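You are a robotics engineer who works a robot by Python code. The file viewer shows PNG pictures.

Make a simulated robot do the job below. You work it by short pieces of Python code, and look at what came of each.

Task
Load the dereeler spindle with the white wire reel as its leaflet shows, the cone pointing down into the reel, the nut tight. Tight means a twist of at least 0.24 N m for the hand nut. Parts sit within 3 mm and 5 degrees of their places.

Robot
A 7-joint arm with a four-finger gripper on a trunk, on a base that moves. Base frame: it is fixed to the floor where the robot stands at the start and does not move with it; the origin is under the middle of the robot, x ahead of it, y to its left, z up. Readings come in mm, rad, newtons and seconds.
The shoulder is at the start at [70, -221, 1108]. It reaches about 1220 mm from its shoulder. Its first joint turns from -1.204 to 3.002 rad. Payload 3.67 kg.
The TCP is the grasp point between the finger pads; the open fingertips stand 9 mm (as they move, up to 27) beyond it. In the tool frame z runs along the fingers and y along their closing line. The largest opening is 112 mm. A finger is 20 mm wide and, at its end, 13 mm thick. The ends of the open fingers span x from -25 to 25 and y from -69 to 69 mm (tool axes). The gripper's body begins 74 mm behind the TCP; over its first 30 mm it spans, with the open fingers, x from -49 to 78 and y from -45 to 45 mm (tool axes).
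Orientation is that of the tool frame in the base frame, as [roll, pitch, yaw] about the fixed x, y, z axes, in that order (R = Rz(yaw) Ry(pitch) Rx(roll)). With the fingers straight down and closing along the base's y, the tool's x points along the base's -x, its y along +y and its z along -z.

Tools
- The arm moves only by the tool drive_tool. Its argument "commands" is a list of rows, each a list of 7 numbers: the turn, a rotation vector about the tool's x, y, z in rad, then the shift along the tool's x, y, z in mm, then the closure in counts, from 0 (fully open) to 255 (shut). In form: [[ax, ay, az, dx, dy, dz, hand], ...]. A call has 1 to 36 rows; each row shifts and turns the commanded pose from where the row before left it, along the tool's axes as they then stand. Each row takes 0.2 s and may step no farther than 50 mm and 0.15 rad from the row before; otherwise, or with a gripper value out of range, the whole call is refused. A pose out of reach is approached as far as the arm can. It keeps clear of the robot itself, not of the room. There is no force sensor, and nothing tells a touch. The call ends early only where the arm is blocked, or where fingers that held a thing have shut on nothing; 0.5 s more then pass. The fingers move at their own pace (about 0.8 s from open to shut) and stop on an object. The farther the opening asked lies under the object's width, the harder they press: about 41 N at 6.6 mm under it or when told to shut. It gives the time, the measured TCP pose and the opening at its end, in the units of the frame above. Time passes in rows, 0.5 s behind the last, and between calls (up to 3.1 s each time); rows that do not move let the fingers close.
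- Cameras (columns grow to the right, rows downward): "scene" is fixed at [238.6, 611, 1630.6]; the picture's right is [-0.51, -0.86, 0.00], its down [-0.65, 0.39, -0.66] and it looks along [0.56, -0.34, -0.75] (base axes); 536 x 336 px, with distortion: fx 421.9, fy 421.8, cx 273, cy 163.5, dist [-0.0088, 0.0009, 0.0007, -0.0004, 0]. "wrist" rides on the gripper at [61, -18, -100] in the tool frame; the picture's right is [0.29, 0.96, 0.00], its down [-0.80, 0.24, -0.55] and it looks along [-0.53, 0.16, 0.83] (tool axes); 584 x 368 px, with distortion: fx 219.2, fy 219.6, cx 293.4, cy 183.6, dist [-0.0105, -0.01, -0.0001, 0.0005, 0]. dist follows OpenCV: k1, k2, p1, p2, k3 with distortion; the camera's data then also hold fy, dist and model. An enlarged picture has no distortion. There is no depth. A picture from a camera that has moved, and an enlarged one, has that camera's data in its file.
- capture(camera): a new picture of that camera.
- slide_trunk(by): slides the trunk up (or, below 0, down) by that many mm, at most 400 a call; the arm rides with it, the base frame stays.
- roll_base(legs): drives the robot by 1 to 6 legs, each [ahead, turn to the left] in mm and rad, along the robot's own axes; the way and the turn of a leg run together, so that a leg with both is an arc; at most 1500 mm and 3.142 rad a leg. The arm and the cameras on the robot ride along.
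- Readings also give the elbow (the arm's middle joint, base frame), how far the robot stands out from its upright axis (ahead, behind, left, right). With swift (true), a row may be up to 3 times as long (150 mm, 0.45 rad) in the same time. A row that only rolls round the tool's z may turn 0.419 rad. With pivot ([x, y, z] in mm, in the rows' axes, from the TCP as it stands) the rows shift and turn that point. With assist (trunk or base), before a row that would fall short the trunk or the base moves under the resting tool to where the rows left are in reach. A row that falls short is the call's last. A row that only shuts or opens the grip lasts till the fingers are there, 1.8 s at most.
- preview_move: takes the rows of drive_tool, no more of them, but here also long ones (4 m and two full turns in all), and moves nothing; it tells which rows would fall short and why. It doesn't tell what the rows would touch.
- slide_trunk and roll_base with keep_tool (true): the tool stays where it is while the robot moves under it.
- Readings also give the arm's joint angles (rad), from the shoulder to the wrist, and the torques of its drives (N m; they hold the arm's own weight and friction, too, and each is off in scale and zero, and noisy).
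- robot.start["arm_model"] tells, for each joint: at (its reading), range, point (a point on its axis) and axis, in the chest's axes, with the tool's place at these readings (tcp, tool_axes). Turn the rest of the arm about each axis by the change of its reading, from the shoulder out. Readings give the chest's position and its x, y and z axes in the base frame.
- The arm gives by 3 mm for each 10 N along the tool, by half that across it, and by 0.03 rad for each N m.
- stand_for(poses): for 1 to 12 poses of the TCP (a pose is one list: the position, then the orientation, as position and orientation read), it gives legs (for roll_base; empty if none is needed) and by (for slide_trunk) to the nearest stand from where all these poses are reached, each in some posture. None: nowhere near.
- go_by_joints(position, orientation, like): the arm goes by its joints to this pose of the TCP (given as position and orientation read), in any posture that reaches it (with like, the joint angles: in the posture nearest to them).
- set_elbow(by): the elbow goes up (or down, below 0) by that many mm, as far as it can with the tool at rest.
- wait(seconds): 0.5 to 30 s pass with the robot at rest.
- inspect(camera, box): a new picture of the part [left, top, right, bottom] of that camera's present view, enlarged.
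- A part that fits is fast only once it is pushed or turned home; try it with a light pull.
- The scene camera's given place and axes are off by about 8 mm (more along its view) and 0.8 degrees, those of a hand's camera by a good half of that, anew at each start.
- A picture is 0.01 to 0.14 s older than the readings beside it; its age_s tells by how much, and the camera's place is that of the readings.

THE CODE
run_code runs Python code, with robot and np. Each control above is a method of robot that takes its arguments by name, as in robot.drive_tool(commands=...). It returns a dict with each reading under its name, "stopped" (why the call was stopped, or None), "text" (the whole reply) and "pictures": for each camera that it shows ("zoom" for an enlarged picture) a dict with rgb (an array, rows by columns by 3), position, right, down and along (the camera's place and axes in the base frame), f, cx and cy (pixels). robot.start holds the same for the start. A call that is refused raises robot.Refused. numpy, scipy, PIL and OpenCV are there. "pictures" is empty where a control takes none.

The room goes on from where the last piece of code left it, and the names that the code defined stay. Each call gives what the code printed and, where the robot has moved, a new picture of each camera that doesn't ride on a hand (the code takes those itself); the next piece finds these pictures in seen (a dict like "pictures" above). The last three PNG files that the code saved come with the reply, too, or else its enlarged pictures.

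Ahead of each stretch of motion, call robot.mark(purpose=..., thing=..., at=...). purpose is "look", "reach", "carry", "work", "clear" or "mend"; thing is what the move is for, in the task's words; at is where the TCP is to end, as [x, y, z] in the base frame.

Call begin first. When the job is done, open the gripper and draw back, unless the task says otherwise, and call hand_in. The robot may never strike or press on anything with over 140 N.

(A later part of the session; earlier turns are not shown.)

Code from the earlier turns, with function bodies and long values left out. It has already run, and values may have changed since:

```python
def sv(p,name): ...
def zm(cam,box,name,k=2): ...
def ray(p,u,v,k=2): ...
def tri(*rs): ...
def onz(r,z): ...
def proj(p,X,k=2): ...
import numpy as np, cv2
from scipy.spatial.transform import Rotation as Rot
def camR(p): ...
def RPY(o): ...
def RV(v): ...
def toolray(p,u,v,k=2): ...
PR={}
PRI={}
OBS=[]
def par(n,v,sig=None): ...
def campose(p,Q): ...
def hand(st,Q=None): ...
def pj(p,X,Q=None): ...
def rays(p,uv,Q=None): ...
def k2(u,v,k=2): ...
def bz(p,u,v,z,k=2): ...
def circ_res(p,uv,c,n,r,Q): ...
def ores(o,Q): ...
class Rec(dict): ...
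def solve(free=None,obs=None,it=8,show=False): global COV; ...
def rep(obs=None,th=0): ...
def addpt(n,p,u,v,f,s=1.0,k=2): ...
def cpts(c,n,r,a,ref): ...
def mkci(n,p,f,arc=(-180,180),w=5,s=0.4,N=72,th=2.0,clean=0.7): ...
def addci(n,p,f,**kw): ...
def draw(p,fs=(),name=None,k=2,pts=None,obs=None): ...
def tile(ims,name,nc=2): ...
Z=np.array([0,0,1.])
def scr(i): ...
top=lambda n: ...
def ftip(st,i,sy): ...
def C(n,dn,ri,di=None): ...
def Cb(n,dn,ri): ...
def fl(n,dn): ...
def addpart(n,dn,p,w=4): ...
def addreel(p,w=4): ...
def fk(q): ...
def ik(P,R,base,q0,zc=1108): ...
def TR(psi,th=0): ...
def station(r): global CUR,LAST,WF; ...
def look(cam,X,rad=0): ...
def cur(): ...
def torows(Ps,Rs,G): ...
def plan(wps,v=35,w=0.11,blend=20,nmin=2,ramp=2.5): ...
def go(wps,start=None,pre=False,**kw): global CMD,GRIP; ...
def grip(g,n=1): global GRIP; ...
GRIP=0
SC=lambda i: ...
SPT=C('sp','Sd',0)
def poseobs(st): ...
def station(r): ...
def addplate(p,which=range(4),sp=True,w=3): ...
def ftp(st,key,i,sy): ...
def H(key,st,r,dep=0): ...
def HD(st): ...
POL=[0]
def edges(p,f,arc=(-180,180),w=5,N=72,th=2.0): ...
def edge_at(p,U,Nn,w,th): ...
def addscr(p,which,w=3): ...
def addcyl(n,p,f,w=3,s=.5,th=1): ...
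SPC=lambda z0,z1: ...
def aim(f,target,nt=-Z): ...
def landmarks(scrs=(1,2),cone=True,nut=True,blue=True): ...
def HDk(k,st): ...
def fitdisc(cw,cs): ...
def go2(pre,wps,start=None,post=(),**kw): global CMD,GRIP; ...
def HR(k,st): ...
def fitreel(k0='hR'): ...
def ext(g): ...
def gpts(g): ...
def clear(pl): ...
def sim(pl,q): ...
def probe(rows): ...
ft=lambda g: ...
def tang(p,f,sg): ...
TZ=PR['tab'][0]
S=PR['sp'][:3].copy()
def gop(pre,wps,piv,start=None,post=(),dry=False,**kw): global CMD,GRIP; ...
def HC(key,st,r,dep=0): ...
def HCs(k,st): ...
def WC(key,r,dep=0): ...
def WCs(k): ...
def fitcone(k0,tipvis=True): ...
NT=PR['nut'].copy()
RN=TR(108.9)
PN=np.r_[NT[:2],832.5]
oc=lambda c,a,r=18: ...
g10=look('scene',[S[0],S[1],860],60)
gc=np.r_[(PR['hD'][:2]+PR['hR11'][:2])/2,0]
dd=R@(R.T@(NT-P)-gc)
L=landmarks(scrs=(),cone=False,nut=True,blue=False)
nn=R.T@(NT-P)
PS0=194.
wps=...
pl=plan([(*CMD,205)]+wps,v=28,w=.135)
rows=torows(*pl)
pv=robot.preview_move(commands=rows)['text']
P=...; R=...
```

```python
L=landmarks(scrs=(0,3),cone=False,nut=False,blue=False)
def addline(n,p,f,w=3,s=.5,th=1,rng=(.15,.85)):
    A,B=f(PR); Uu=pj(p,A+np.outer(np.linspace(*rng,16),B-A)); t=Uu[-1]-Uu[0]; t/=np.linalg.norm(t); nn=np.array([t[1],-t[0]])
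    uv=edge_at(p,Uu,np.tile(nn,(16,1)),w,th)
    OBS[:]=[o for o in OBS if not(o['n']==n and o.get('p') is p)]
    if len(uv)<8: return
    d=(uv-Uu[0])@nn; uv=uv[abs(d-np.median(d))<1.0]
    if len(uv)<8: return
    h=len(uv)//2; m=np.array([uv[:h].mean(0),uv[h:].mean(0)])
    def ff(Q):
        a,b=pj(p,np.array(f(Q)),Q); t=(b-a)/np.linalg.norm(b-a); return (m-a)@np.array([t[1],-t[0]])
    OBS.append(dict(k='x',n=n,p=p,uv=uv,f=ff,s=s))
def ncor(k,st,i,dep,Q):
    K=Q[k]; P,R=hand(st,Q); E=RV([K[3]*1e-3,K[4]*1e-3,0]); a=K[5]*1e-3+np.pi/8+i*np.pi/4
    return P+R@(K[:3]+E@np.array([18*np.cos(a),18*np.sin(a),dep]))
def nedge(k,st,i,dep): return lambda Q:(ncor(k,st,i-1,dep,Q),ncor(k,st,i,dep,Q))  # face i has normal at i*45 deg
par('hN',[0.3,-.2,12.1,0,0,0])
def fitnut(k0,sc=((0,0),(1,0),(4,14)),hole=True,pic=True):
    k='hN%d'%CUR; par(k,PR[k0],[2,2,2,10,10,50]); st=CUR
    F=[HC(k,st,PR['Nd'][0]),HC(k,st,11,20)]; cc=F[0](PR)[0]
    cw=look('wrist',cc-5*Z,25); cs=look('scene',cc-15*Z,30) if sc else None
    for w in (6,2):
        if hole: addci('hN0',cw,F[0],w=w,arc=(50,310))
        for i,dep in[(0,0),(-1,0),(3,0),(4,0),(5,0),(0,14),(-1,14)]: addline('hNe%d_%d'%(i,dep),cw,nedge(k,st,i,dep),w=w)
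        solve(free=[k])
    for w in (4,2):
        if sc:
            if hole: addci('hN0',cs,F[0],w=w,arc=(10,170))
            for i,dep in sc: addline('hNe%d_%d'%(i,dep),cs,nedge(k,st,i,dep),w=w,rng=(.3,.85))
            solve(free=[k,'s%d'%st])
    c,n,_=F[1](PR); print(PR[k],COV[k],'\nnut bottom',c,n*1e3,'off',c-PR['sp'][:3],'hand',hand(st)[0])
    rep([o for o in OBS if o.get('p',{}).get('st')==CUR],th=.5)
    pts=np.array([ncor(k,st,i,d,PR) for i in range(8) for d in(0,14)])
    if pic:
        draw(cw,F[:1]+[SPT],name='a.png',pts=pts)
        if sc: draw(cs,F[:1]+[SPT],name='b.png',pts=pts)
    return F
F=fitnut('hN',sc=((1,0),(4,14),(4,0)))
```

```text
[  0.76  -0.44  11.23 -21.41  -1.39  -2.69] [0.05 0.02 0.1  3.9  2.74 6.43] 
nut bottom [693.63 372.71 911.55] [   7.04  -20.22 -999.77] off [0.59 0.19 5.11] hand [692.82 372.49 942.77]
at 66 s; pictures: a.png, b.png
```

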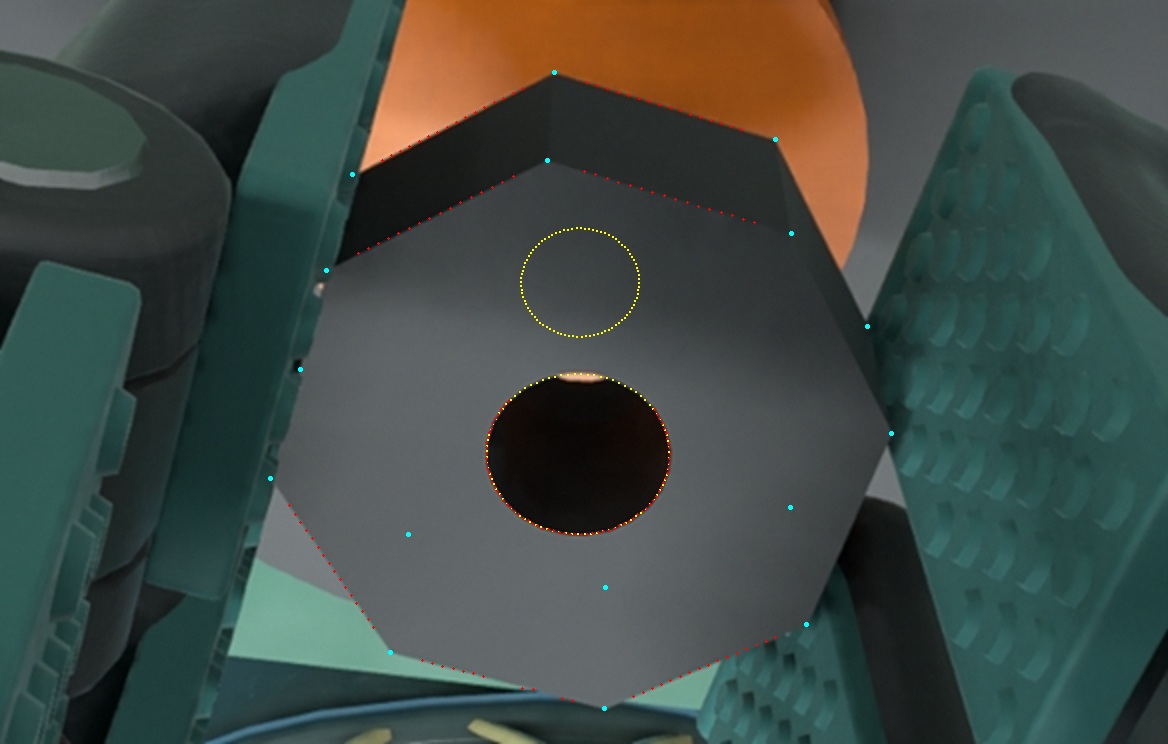

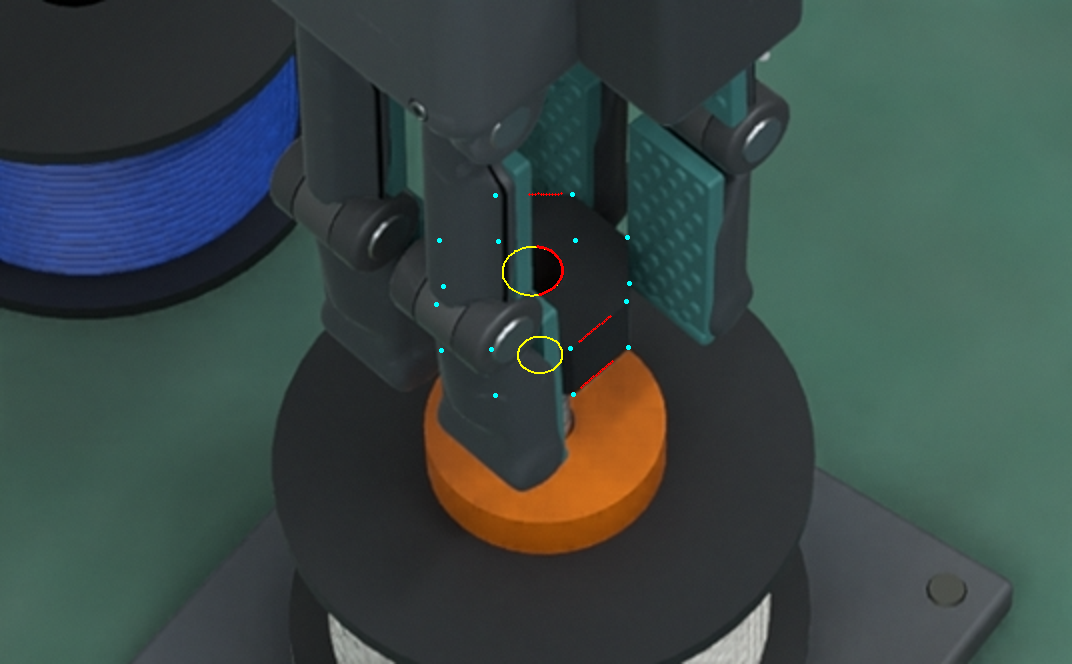

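```python
par('No',[18,14],[.5,.5])
def ncor(k,st,i,dep,Q):
    K=Q[k]; P,R=hand(st,Q); E=RV([K[3]*1e-3,K[4]*1e-3,0]); a=K[5]*1e-3+np.pi/8+i*np.pi/4; r,h=Q['No']
    return P+R@(K[:3]+E@np.array([r*np.cos(a),r*np.sin(a),dep*h/14]))
PRI['hN30']=(np.array([.3,-.2,12.1,0,0,0]),np.array([2,2,.5,3,4,30]))
solve(free=['hN30','s30','No'],show=True)
c,n,_=F[1](PR); print('nut bottom',c,n*1e3,'off',c-S,hand(CUR)[0]-S,1e3*hand(CUR)[1][:,2]); rep([o for o in OBS if o.get('p',{}).get('st')==CUR])
```

```text
s30 [ 0.29 -0.77  0.98 -1.15 -2.46  2.01] +- [0.14 0.09 0.14 0.66 1.07 0.54]
hN30 [ 0.78 -0.41 11.21 -7.49 -0.28  1.57] +- [0.08 0.04 0.15 2.5  3.   6.27]
No [18.02 13.74] +- [0.04 0.15]
nut bottom [693.59 372.95 911.55] [   4.95   -6.39 -999.97] off [0.55 0.43 5.11] [-0.24 -0.03 36.32] [   3.43    0.95 -999.99]
scr0 wrist 30 36 rms 0.34 mean 0.09
scr3 wrist 30 36 rms 0.34 mean 0.12
hN0 wrist 30 72 rms 0.32 mean 0.15
hNe0_0 wrist 30 2 rms 0.34 [-0.3  -0.38]
hNe-1_0 wrist 30 2 rms 0.65 [0.58 0.72]
hNe3_0 wrist 30 2 rms 0.37 [0.44 0.27]
hNe4_0 wrist 30 2 rms 0.28 [ 0.18 -0.36]
hNe5_0 wrist 30 2 rms 0.58 [-0.61 -0.55]
hNe0_14 wrist 30 2 rms 0.27 [0.24 0.29]
hNe-1_14 wrist 30 2 rms 0.50 [-0.59 -0.39]
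hN0 scene 30 72 rms 0.10 mean -0.02
hNe1_0 scene 30 2 rms 0.35 [0.32 0.37]
hNe4_14 scene 30 2 rms 0.29 [0.18 0.36]
hNe4_0 scene 30 2 rms 0.11 [0.03 0.15]
at 66 s; pictures: none, as the robot has not moved
```

```python
dxy=np.array([-.45,-.4,0]); Zc0=CMD[0][2]-hand(CUR)[0][2]
r=go2([],[(CMD[0]+dxy-2.5*Z,CMD[1],205),(CMD[0]+dxy-11.5*Z,CMD[1],205)],v=4,blend=1,ramp=1.5)
L=landmarks(scrs=(0,3),cone=False,nut=False,blue=False)
F=fitnut('hN30',sc=((1,0),(4,14),(4,0))); print('lag z',hand(CUR)[0][2]-CMD[0][2]+Zc0)
```

```text
st 31 t 67.0 stopped None P [692.5 372.2 931.9] gap 33.1 | cam-read [ 0.4   0.73 -0.65] [-0.21  0.91 -0.21]
   q [2.25, 0.398, 0.66, 1.7, -0.918, -1.004, -1.925] tau [56.61, -1.77, 12.37, -8.48, -0.27, -0.04, 0.09]
   rows 5 err [-0.09  0.08  0.4 ] [ 2.76 -0.35 -3.34]
[  0.76  -0.45  11.25 -21.19   3.24  -4.8 ] [0.05 0.02 0.1  3.92 2.79 6.53] 
nut bottom [693.4  372.17 900.44] [  10.45  -18.8  -999.77] off [ 0.36 -0.35 -6.  ] hand [692.54 371.92 931.69]
lag z 0.4309192024767299
at 67 s; pictures: scene, a.png, b.png
```

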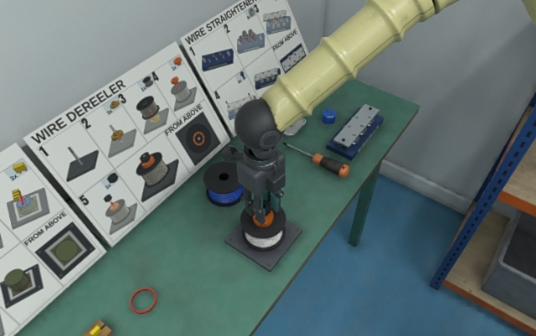

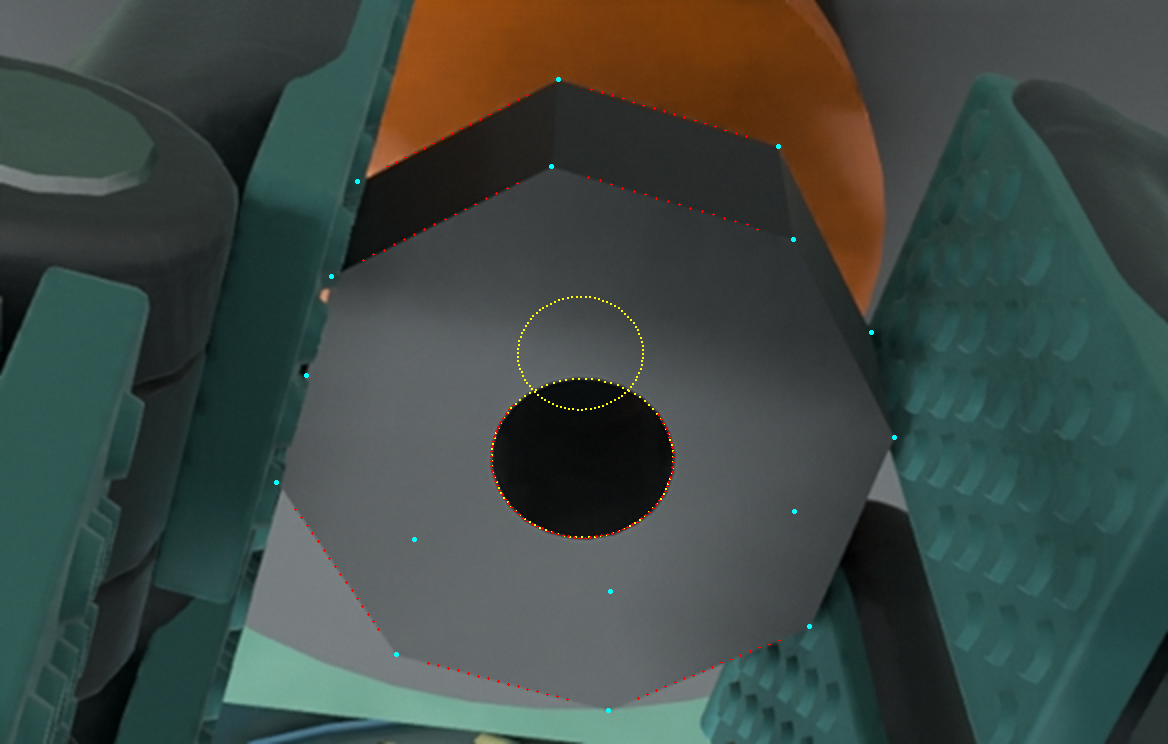

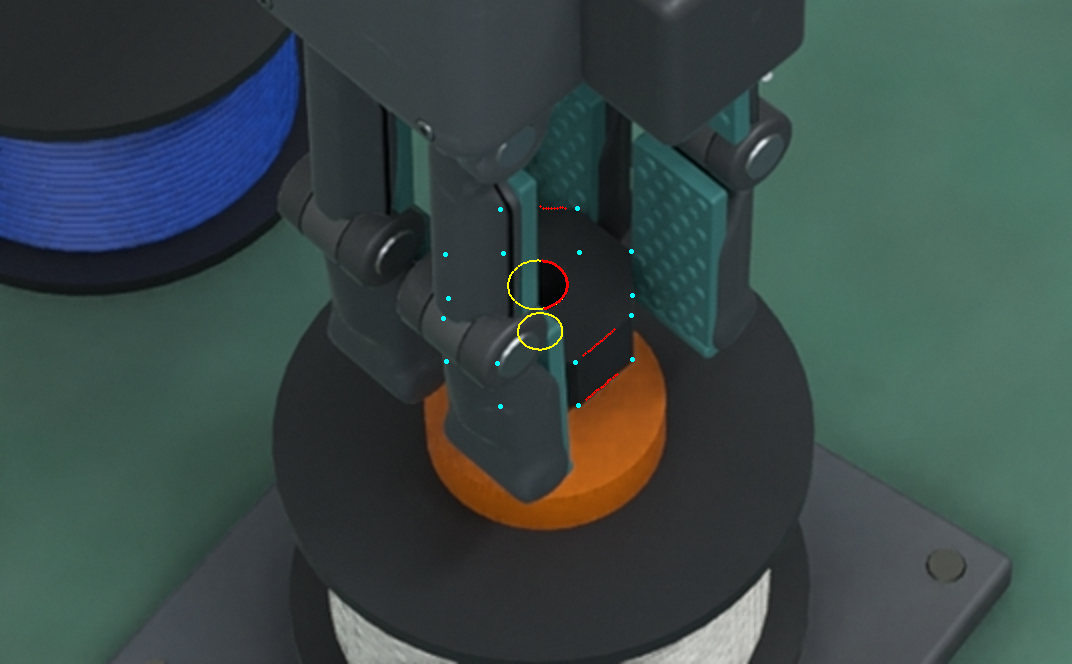

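```python
r=go2([],[(CMD[0]+[0,.2,-12],CMD[1],205)],v=4,ramp=1.5)
L=landmarks(scrs=(0,3),cone=False,nut=False,blue=False)
F=fitnut('hN30',sc=((1,0),(4,14),(4,0))); print('lag z',hand(CUR)[0][2]-CMD[0][2]+Zc0)
```

```text
st 32 t 68.1 stopped None P [691.7 371.9 924.9] gap 33.1 | cam-read [-0.35  1.52 -0.16] [ 1.09  1.58 -0.86]
   q [2.243, 0.396, 0.656, 1.702, -0.922, -0.991, -1.923] tau [45.87, -2.92, 8.55, -6.15, -0.02, 0.16, 0.09]
   rows 5 err [-0.89 -0.42  5.4 ] [ 4.45 -3.02 -4.34]
[ 0.82 -0.25 11.38 -5.85  3.79 -5.45] [0.05 0.02 0.1  3.96 2.8  6.55] 
nut bottom [692.95 372.69 893.94] [   9.84   -0.59 -999.95] off [ -0.09   0.18 -12.5 ] hand [691.97 372.22 925.31]
lag z 6.05654515846436
at 68 s; pictures: scene, a.png, b.png
```

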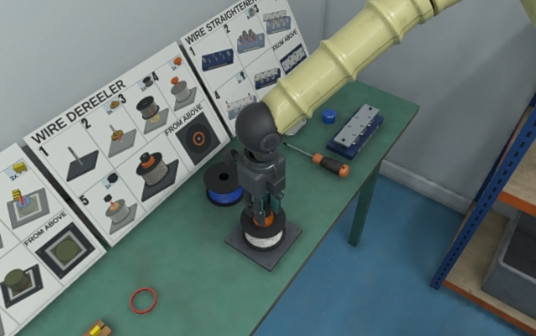

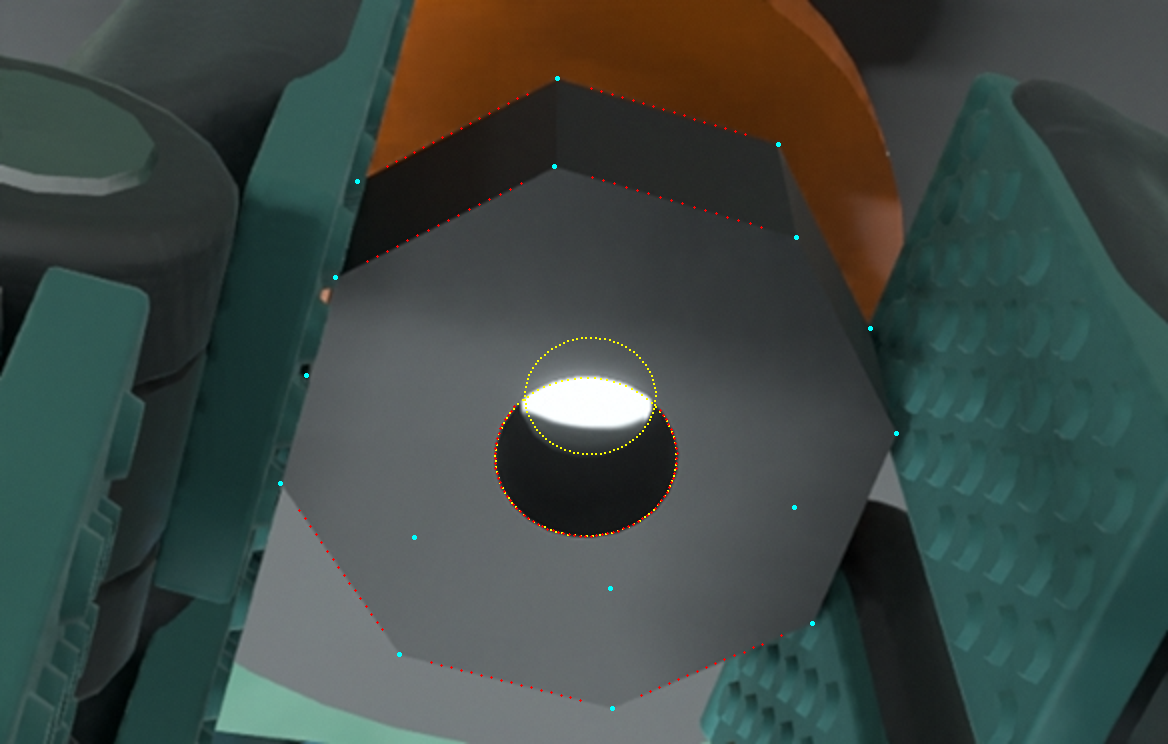

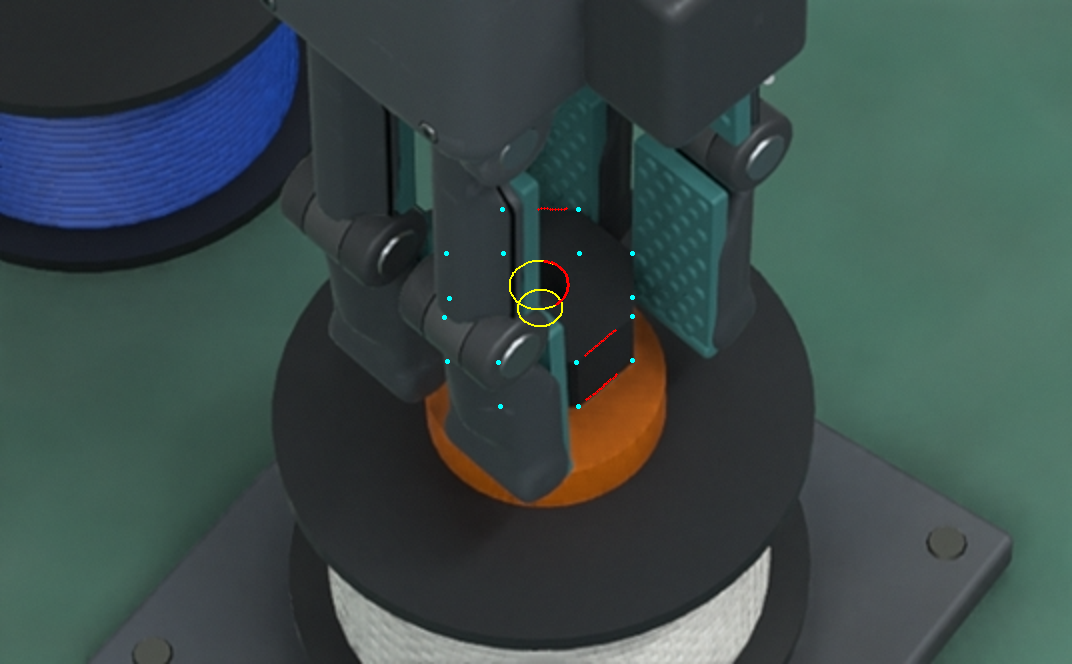

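```python
PIV=np.array([0.8,-0.1,0])
def rollrows(a,g,mx=0.40,ease=True):
    n=int(np.ceil(abs(a)/mx+(1 if ease else 0)-1e-9)); w=np.ones(n)
    if ease and n>2: w[0]=w[-1]=.5
    return [[0,0,float(a*x/w.sum()),0,0,0,int(g)] for x in w]
def run(rows,piv=None):
    global GRIP,CMD
    kw={} if piv is None else dict(pivot=[float(x) for x in piv])
    r=robot.drive_tool(commands=rows,**kw); pv=np.zeros(3) if piv is None else np.array(piv)
    P,R=CMD; X=P+R@pv
    for x in rows: X=X+R@np.array(x[3:6]); R=R@RV(x[:3])
    CMD=(X-R@pv,R); GRIP=rows[-1][6]; station(r); solve(free=['s%d'%CUR])
    print('   rows',len(rows),'err',cur()[0]-CMD[0],1e3*Rot.from_matrix(hand(CUR)[1]@CMD[1].T).as_rotvec(),'psi %.1f'%psi()); return r
def psi(R=None):
    R=hand(CUR)[1] if R is None else R; return np.degrees(np.arctan2(-R[1,0],-R[0,0]))
rows=rollrows(np.radians(315),205)
pv=robot.preview_move(commands=rows,pivot=list(map(float,PIV)))['text']; print(pv)
robot.mark(purpose='work',thing='hand nut',at=[float(S[0]),float(S[1]),918])
if pv.startswith('every'):
    r=run(rows,PIV)
    draw(WF,name='a.png',pts=np.array([scr(i)(PR) for i in range(4)])); g11=look('scene',S,40); draw(g11,name='b.png')
```

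```text
every row is in reach
st 33 t 71.7 stopped None P [692.6 372.5 923.9] gap 33.1 | cam-read [-2.9   0.32  0.11] [-0.36  3.45 -2.27]
   q [2.442, -0.253, -0.047, 1.702, 0.333, -0.756, 2.639] tau [45.59, 6.8, -6.77, -7.97, -0.29, 0.44, 0.1]
   rows 15 err [-0.42  0.63  4.4 ] [3.91 0.31 2.66] psi -120.8
at 72 s; pictures: scene, a.png, b.png
```

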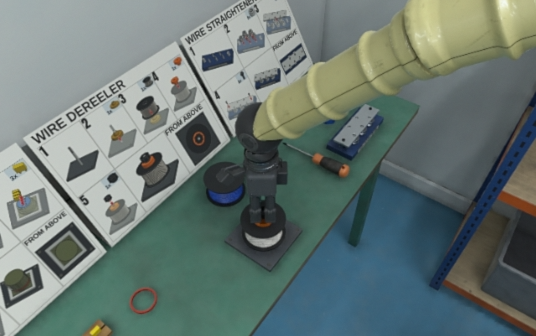

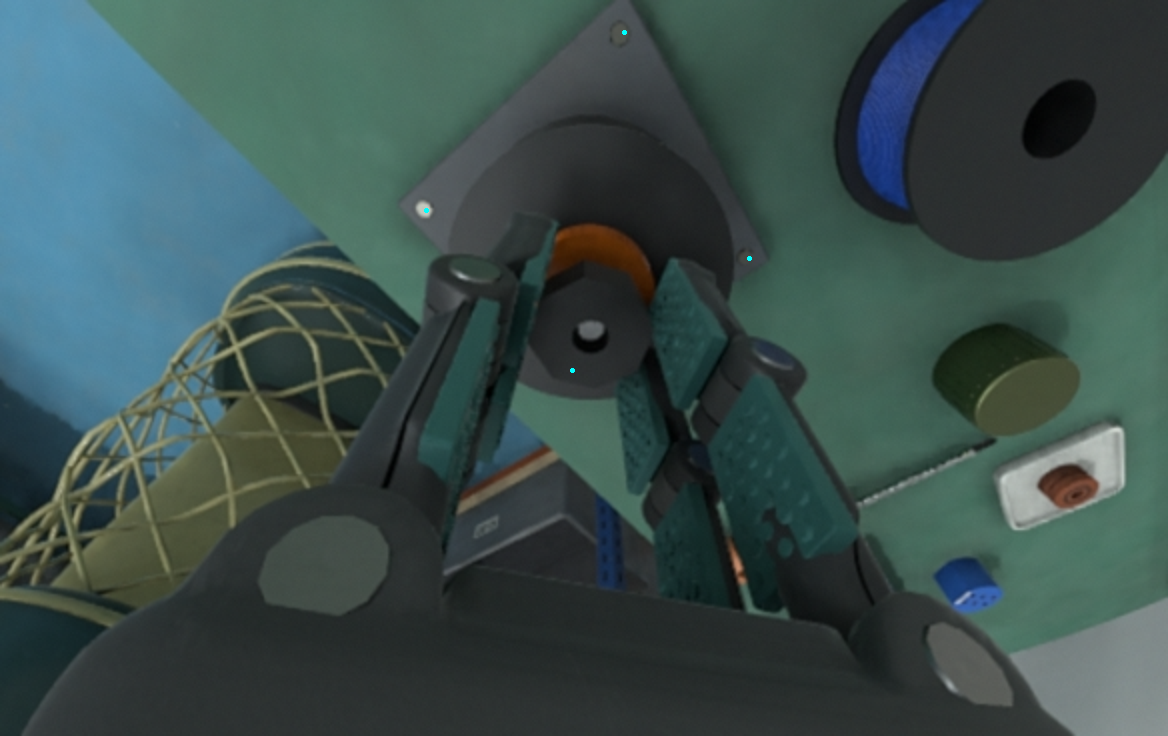

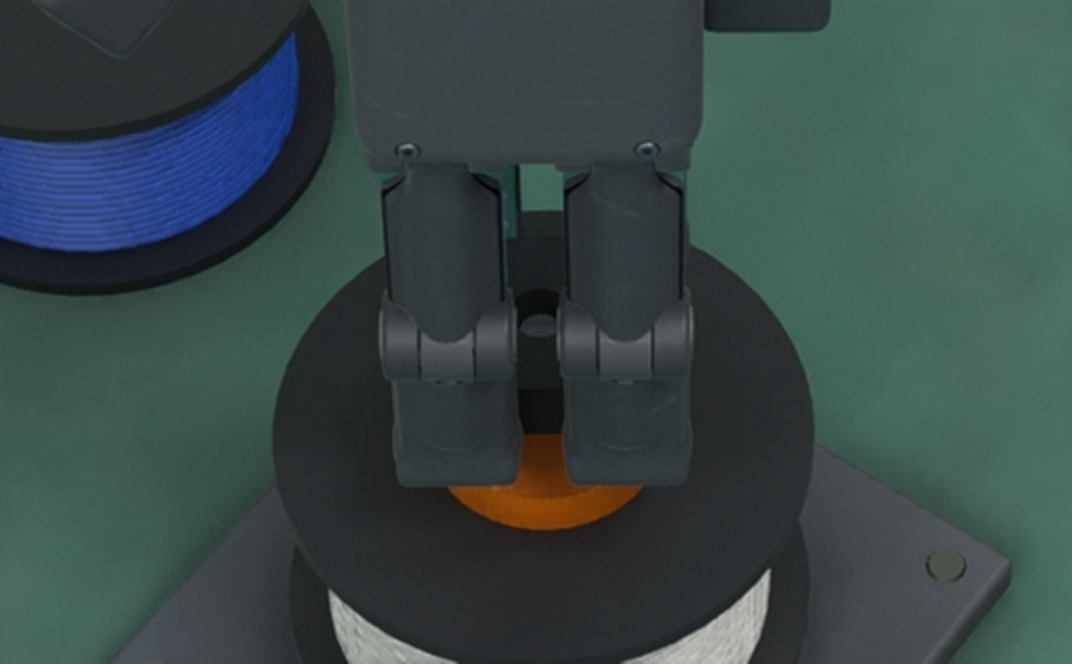

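```python
L=landmarks(scrs=(2,3),cone=False,nut=False,blue=True)
F=fitnut('hN32',sc=None)
cw=[o['p'] for o in OBS if o['n']=='hN0' and o['p']['st']==CUR][0]
POL[0]=-1; addci('sptop',cw,SPT,w=3,arc=(80,280),s=1); POL[0]=0
solve(free=['hN33','s33']); print(F[1](PR)[0]-S,hand(CUR)[0],CMD[0])
for a in (315,360):
    rows=rollrows(-np.radians(a),145)+rollrows(np.radians(a),205)
    print(a,len(rows),robot.preview_move(commands=rows)['text'])
```

```text
[ 0.84 -0.23 11.33 -3.34  5.01 -4.19] [0.06 0.03 0.12 4.16 3.   6.72] 
nut bottom [693.03 372.77 892.8 ] [   5.1     6.19 -999.97] off [ -0.01   0.25 -13.64] hand [692.7  371.77 924.12]
[  0.05   0.25 -13.61] [692.78 371.76 924.15] [693.02 371.87 919.5 ]
315 30 every row is in reach
360 34 every row is in reach
at 72 s; pictures: scene, a.png
```

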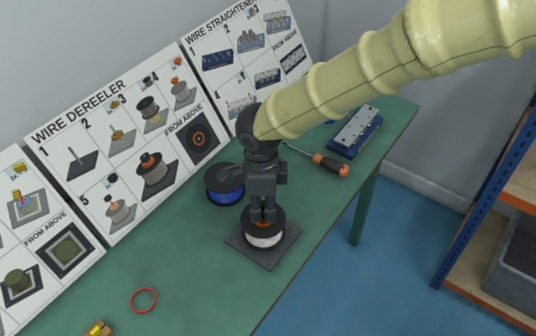

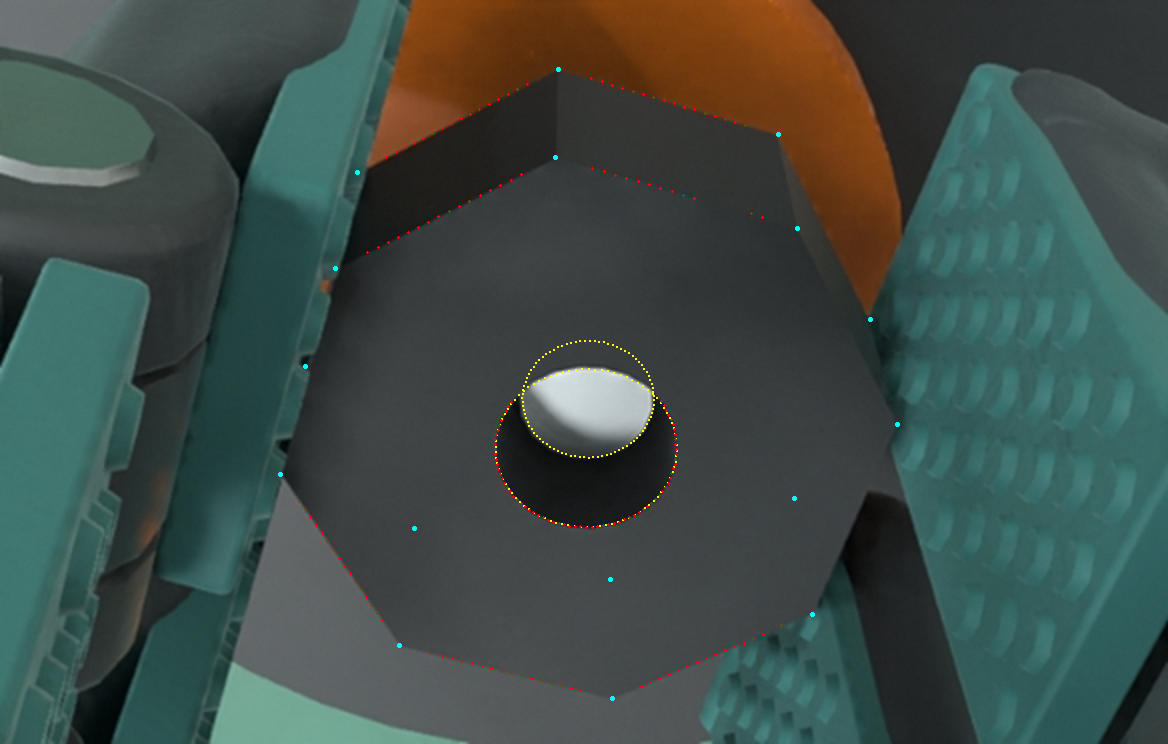

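```python
def back(shift=(0,0,0),a=2*np.pi):
    n=int(np.ceil((a-.28)/.41))
    return [[0,0,0,0,0,0,142]]+[[0,0,-.14,*map(float,shift),142]]+[[0,0,-(a-.28)/n,0,0,0,142]]*n+[[0,0,-.14,0,0,0,142]]
r=run(back((0.8,0,0)))
def nutstate(zg):
    global F
    L=landmarks(scrs=(2,3),cone=False,nut=False,blue=True)
    P,R=hand(CUR); par('hNg',[*(R.T@(np.r_[S[:2],zg]-P)),0,0,0]); F=fitnut('hNg',sc=None)
    print('gap to cone',F[1](PR)[0][2]-TZ-86)
nutstate(912.8)
```

```text
st 34 t 76.1 stopped None P [693.5 372.5 920.1] gap 49.5 | cam-read [-1.32 -0.95  0.09] [-0.71 -0.02 -2.35]
   q [2.04, 0.562, 0.974, 1.705, -1.203, -1.208, -2.567] tau [56.8, -1.9, 16.7, -6.08, -0.12, 0.07, 0.18]
   rows 18 err [ 0.07 -0.06  0.6 ] [ 5.1  -1.1   0.63] psi -121.0
[ 0.89 -0.72  7.02 -1.09  1.91 -8.93] [0.06 0.03 0.11 4.06 2.97 6.71] 
nut bottom [693.11 372.76 892.78] [   2.16    6.17 -999.98] off [  0.07   0.24 -13.66] hand [693.22 371.47 919.79]
gap to cone 6.3329683014978855
at 76 s; pictures: scene, a.png
```

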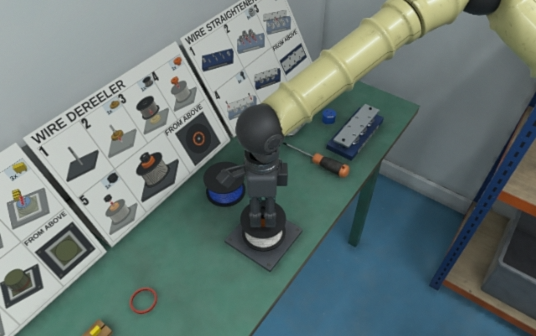

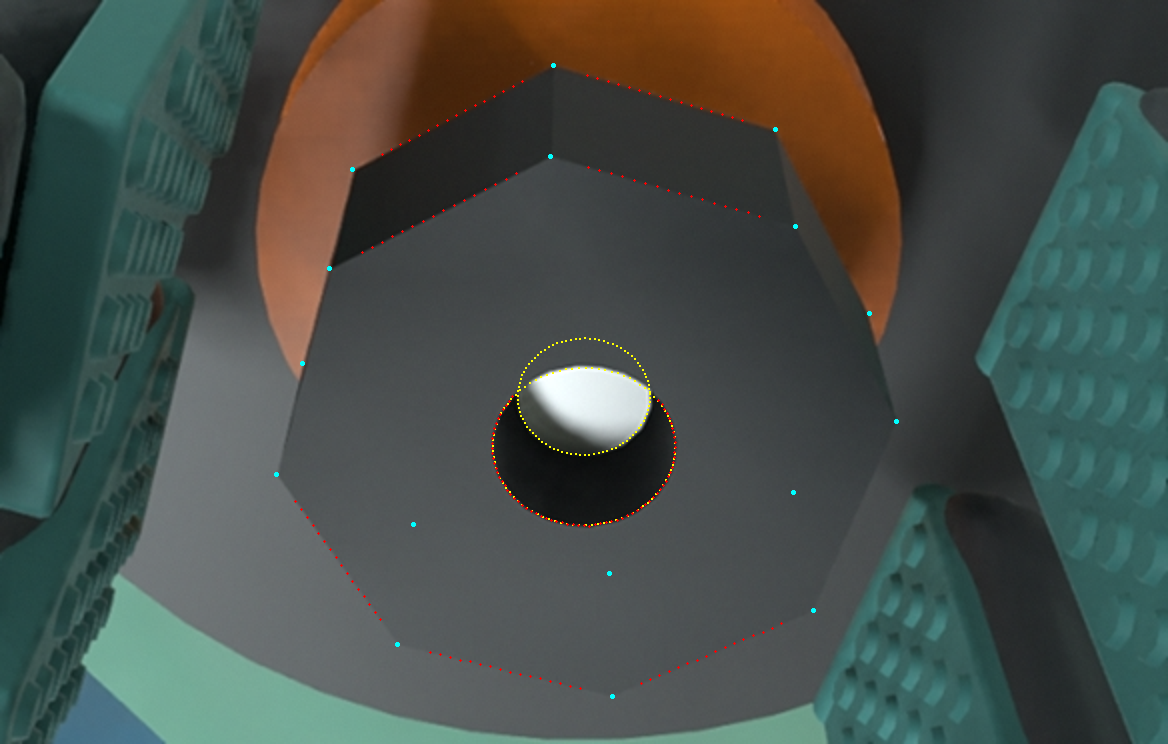

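```python
r=run([[0,0,0,0,0,0,205]]+rollrows(2*np.pi,205),PIV)
nutstate(911.3)
```

```text
st 35 t 80.3 stopped None P [692.4 372.8 918. ] gap 33.1 | cam-read [-0.24  0.57 -0.05] [ 0.43  2.77 -1.24]
   q [2.435, -0.243, -0.037, 1.705, 0.314, -0.744, 2.662] tau [58.96, 6.05, -8.63, -11.99, -0.18, 0.86, 0.12]
   rows 18 err [-1.03  0.24 -1.5 ] [ 4.29 -0.05 -2.82] psi -121.2
[ 0.8  -0.23  6.52 -2.23  3.58 -5.49] [0.06 0.03 0.11 4.02 2.93 6.67] 
nut bottom [693.13 372.86 891.43] [   2.98    5.48 -999.98] off [  0.09   0.34 -15.  ] hand [692.86 371.92 917.95]
gap to cone 4.986908232668725
at 80 s; pictures: scene, a.png
```

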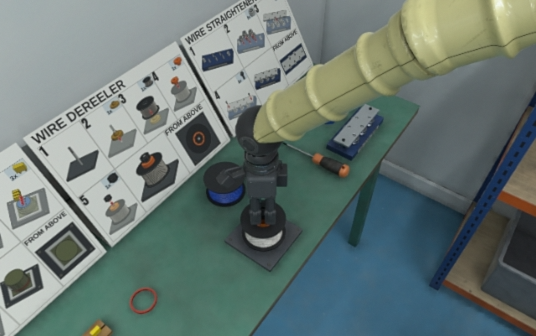

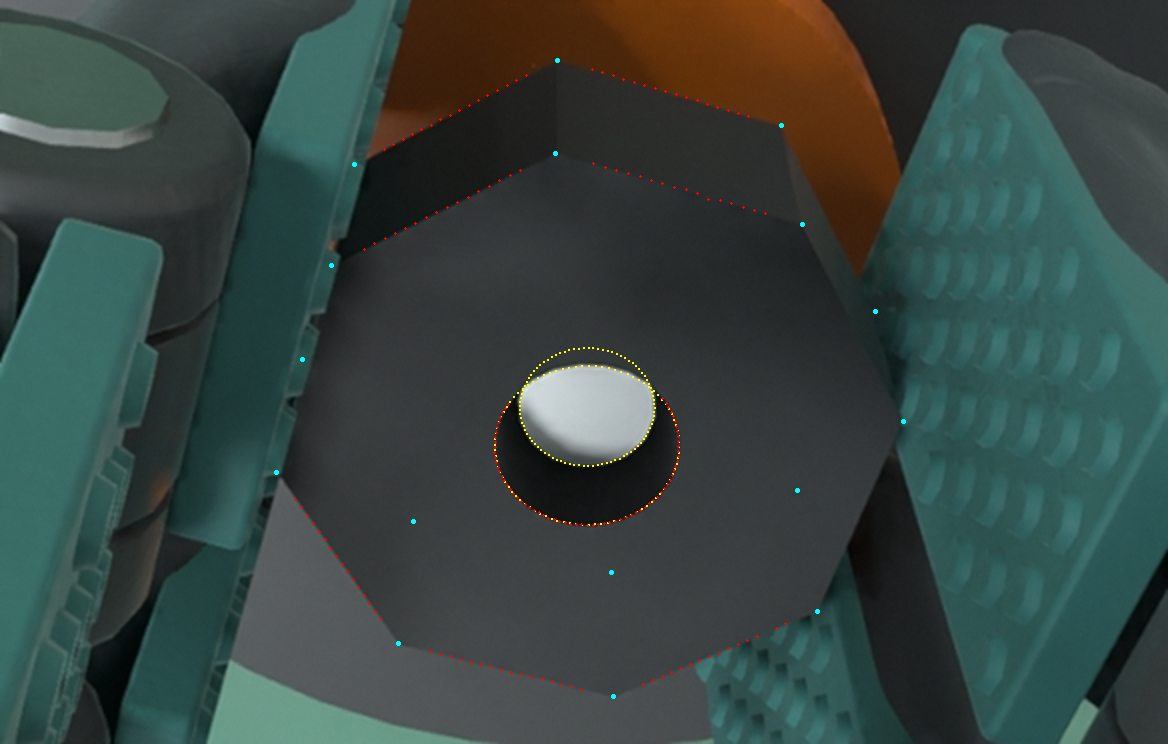

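```python
for zg in (909.9,908.4):
    r=run(back()+[[0,0,0,0,0,0,205]]+rollrows(2*np.pi,205),PIV)
    nutstate(zg)
    if r['stopped'] or abs(r['finger_gap']-33.1)>.6 or abs(r['joint torques'][6]-.13)>.2: break
```

```text
st 36 t 89.0 stopped None P [693.9 372.1 919.6] gap 33.1 | cam-read [-3.39 -0.28 -0.61] [ 2.09  1.81 -1.64]
   q [2.436, -0.229, -0.023, 1.705, 0.286, -0.737, 2.676] tau [56.32, 6.72, -7.73, -11.7, -0.11, 0.45, 0.22]
   rows 36 err [ 0.47 -0.46  0.1 ] [ 5.48 -1.9   0.97] psi -120.9
[ 0.86 -0.24  8.81 -3.64  2.24  0.52] [0.06 0.03 0.11 4.12 2.98 6.43] 
nut bottom [693.21 372.77 890.07] [   4.3     5.61 -999.98] off [  0.17   0.26 -16.37] hand [692.89 371.75 918.88]
gap to cone 3.6246464292593146
st 37 t 97.4 stopped None P [694.1 372.4 919.5] gap 33.1 | cam-read [-3.45 -0.41 -0.69] [ 2.49 -0.29 -1.38]
   q [2.438, -0.215, -0.01, 1.705, 0.26, -0.733, 2.702] tau [56.2, 6.83, -6.93, -11.74, -0.17, 0.05, -0.07]
   rows 36 err [ 0.67 -0.16  0.  ] [ 6.19 -2.11 -3.89] psi -121.2
[ 0.52 -0.23 10.34 -1.78  0.88  3.33] [0.06 0.03 0.11 4.13 2.99 6.71] 
nut bottom [693.14 372.79 888.43] [   2.64    5.85 -999.98] off [  0.1    0.28 -18.01] hand [693.01 372.05 918.76]
gap to cone 1.9836522103292964
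at 97 s; pictures: scene, a.png
```

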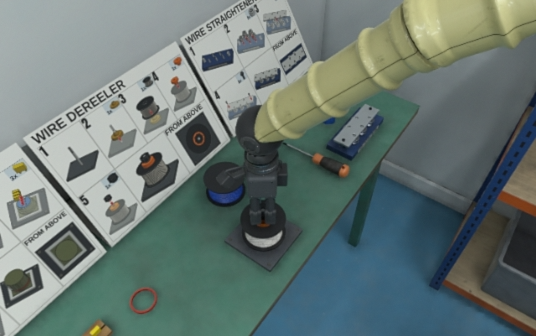

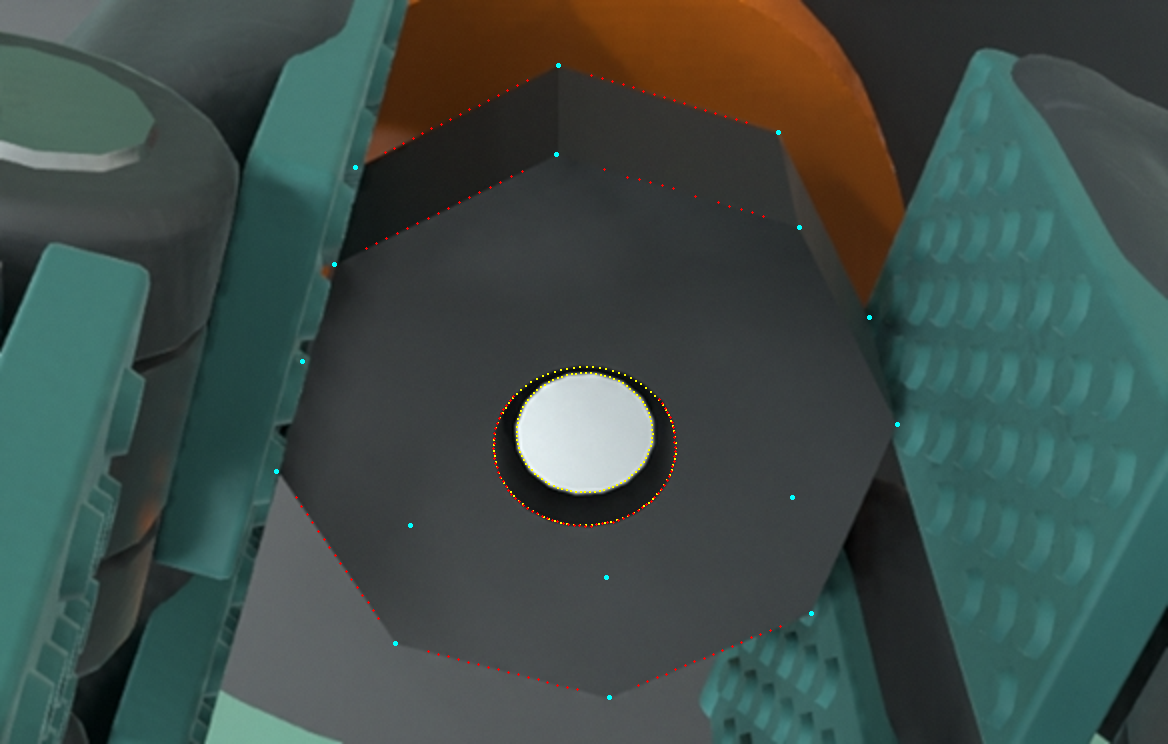

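```python
r=run(back()+[[0,0,0,0,0,0,205]]+rollrows(np.radians(315),205),PIV)
L=landmarks(scrs=(2,3),cone=False,nut=False,blue=False)
def nutrel(zg,scrs=None):
    global F
    if scrs is not None: L=landmarks(scrs=scrs,cone=False,nut=False,blue=False)
    P,R=hand(CUR); par('hNg',[*(R.T@(np.r_[S[0]+.1,S[1]+.27,zg]-P)),0,0,0]); F=fitnut('hNg',sc=None)
    print('gap to cone',F[1](PR)[0][2]-TZ-86,'psi %.2f cmd %.2f'%(psi(),psi(CMD[1])),'tau7',LAST['joint torques'][6])
nutrel(907.1); draw(WF,name='b.png',k=1);
```

```text
st 38 t 105.6 stopped None P [693.1 372.9 917.9] gap 33.1 | cam-read [-1.56 -0.74 -0.83] [ 0.21  1.55 -1.57]
   q [2.424, -0.054, 0.141, 1.703, -0.07, -0.719, 2.175] tau [60.48, 5.41, -4.47, -12.72, -1.31, 0.67, -0.18]
   rows 34 err [-0.95  0.36 -1.6 ] [ 4.01  2.64 -7.38] psi -76.4
[ 0.38 -0.21 10.7  -1.55  1.75  5.5 ] [0.06 0.03 0.11 4.18 2.99 6.7 ] 
nut bottom [692.79 372.75 887.08] [  -0.63    6.11 -999.98] off [ -0.26   0.23 -19.35] hand [693.11 372.26 917.78]
scr2 wrist 38 36 rms 0.50 mean 0.27
gap to cone 0.6386301637033966 psi -76.18 cmd -76.00 tau7 -0.18
at 106 s; pictures: scene, a.png, b.png
```

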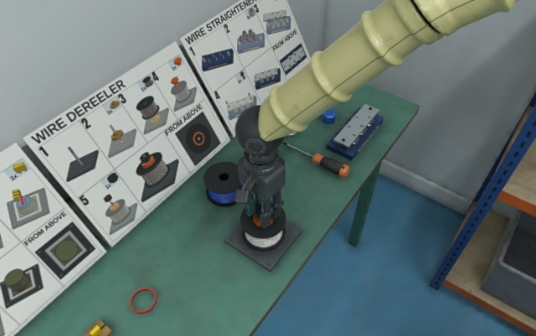

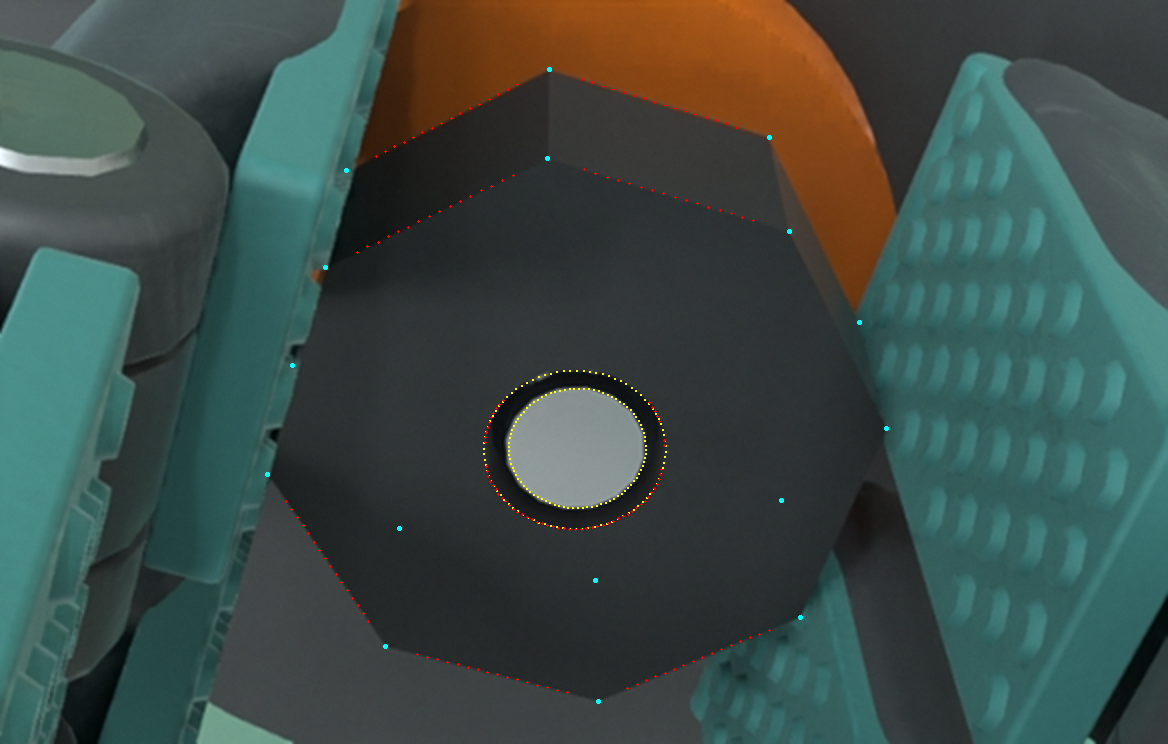

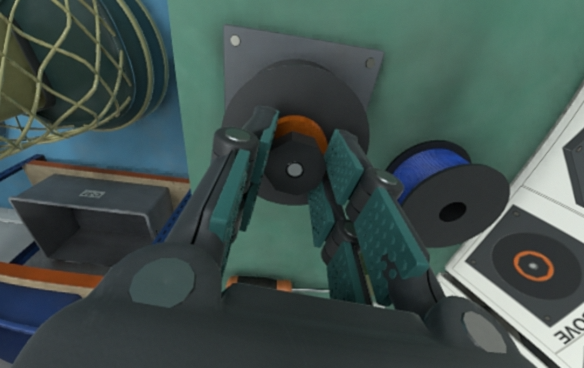

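```python
r=robot.wait(seconds=0.5); print(r['text'])
```

```text
t: 106.1
position: [693.1, 372.9, 918.0]
orientation: [-3.14, -0.004, 1.806]
finger_gap: 33.1
joint angles: [2.424, -0.054, 0.14, 1.703, -0.07, -0.719, 2.176]
joint torques: [59.99, 4.25, -4.37, -12.87, -1.06, 0.47, 0.24]
elbow: [464.2, 112.9, 1475.5]
trunk travel left (down, up): [-556.0, 284.0]
robot x, y, heading: [-5.5, 0.2, 0.648]
stands out: [840.0, 280.0, 300.0, 300.0]
chest position: [0.8, 1.2, 1107.5]
chest axes: [[0.7973, 0.6036, -0.0004], [-0.6036, 0.7973, 0.0], [0.0003, 0.0002, 1.0]]
at 106 s; pictures: scene
```

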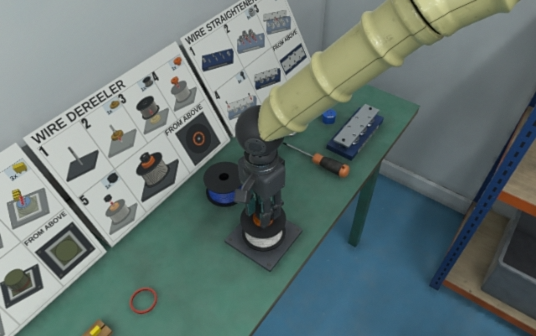

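```python
sh=CMD[1].T@np.array([693.2-CMD[0][0],372.8-CMD[0][1],-0.6])
r=run(back(sh,np.radians(270))+[[0,0,0,0,0,0,205]]+rollrows(np.radians(110),205,mx=.3))
nutrel(906.6,scrs=(0,1,2)); draw(WF,name='b.png',k=1);
```

```text
st 39 t 112.3 stopped None P [693.1 373.  918.4] gap 33.5 | cam-read [-0.32  0.7  -0.92] [ 2.49 -2.04 -3.26]
   q [2.234, 0.394, 0.651, 1.702, -0.923, -0.983, -0.019] tau [59.26, -1.76, 12.4, -9.13, -0.08, -0.5, 0.68]
   rows 23 err [-0.1  0.2 -0.5] [ 1.34  2.28 12.43] psi 84.7
[ 0.35 -0.19 11.63  2.69  7.96 15.72] [0.06 0.03 0.11 4.16 2.96 6.71] 
nut bottom [693.48 372.61 886.64] [  -1.82   -7.73 -999.97] off [  0.43   0.09 -19.8 ] hand [693.4  373.13 918.27]
scr0 wrist 39 36 rms 0.83 mean 0.09
scr1 wrist 39 34 rms 1.19 mean 0.16
scr2 wrist 39 7 rms 1.30 mean -1.17
gap to cone 0.19251982445257454 psi 84.61 cmd 84.00 tau7 0.68
at 112 s; pictures: scene, a.png, b.png
```

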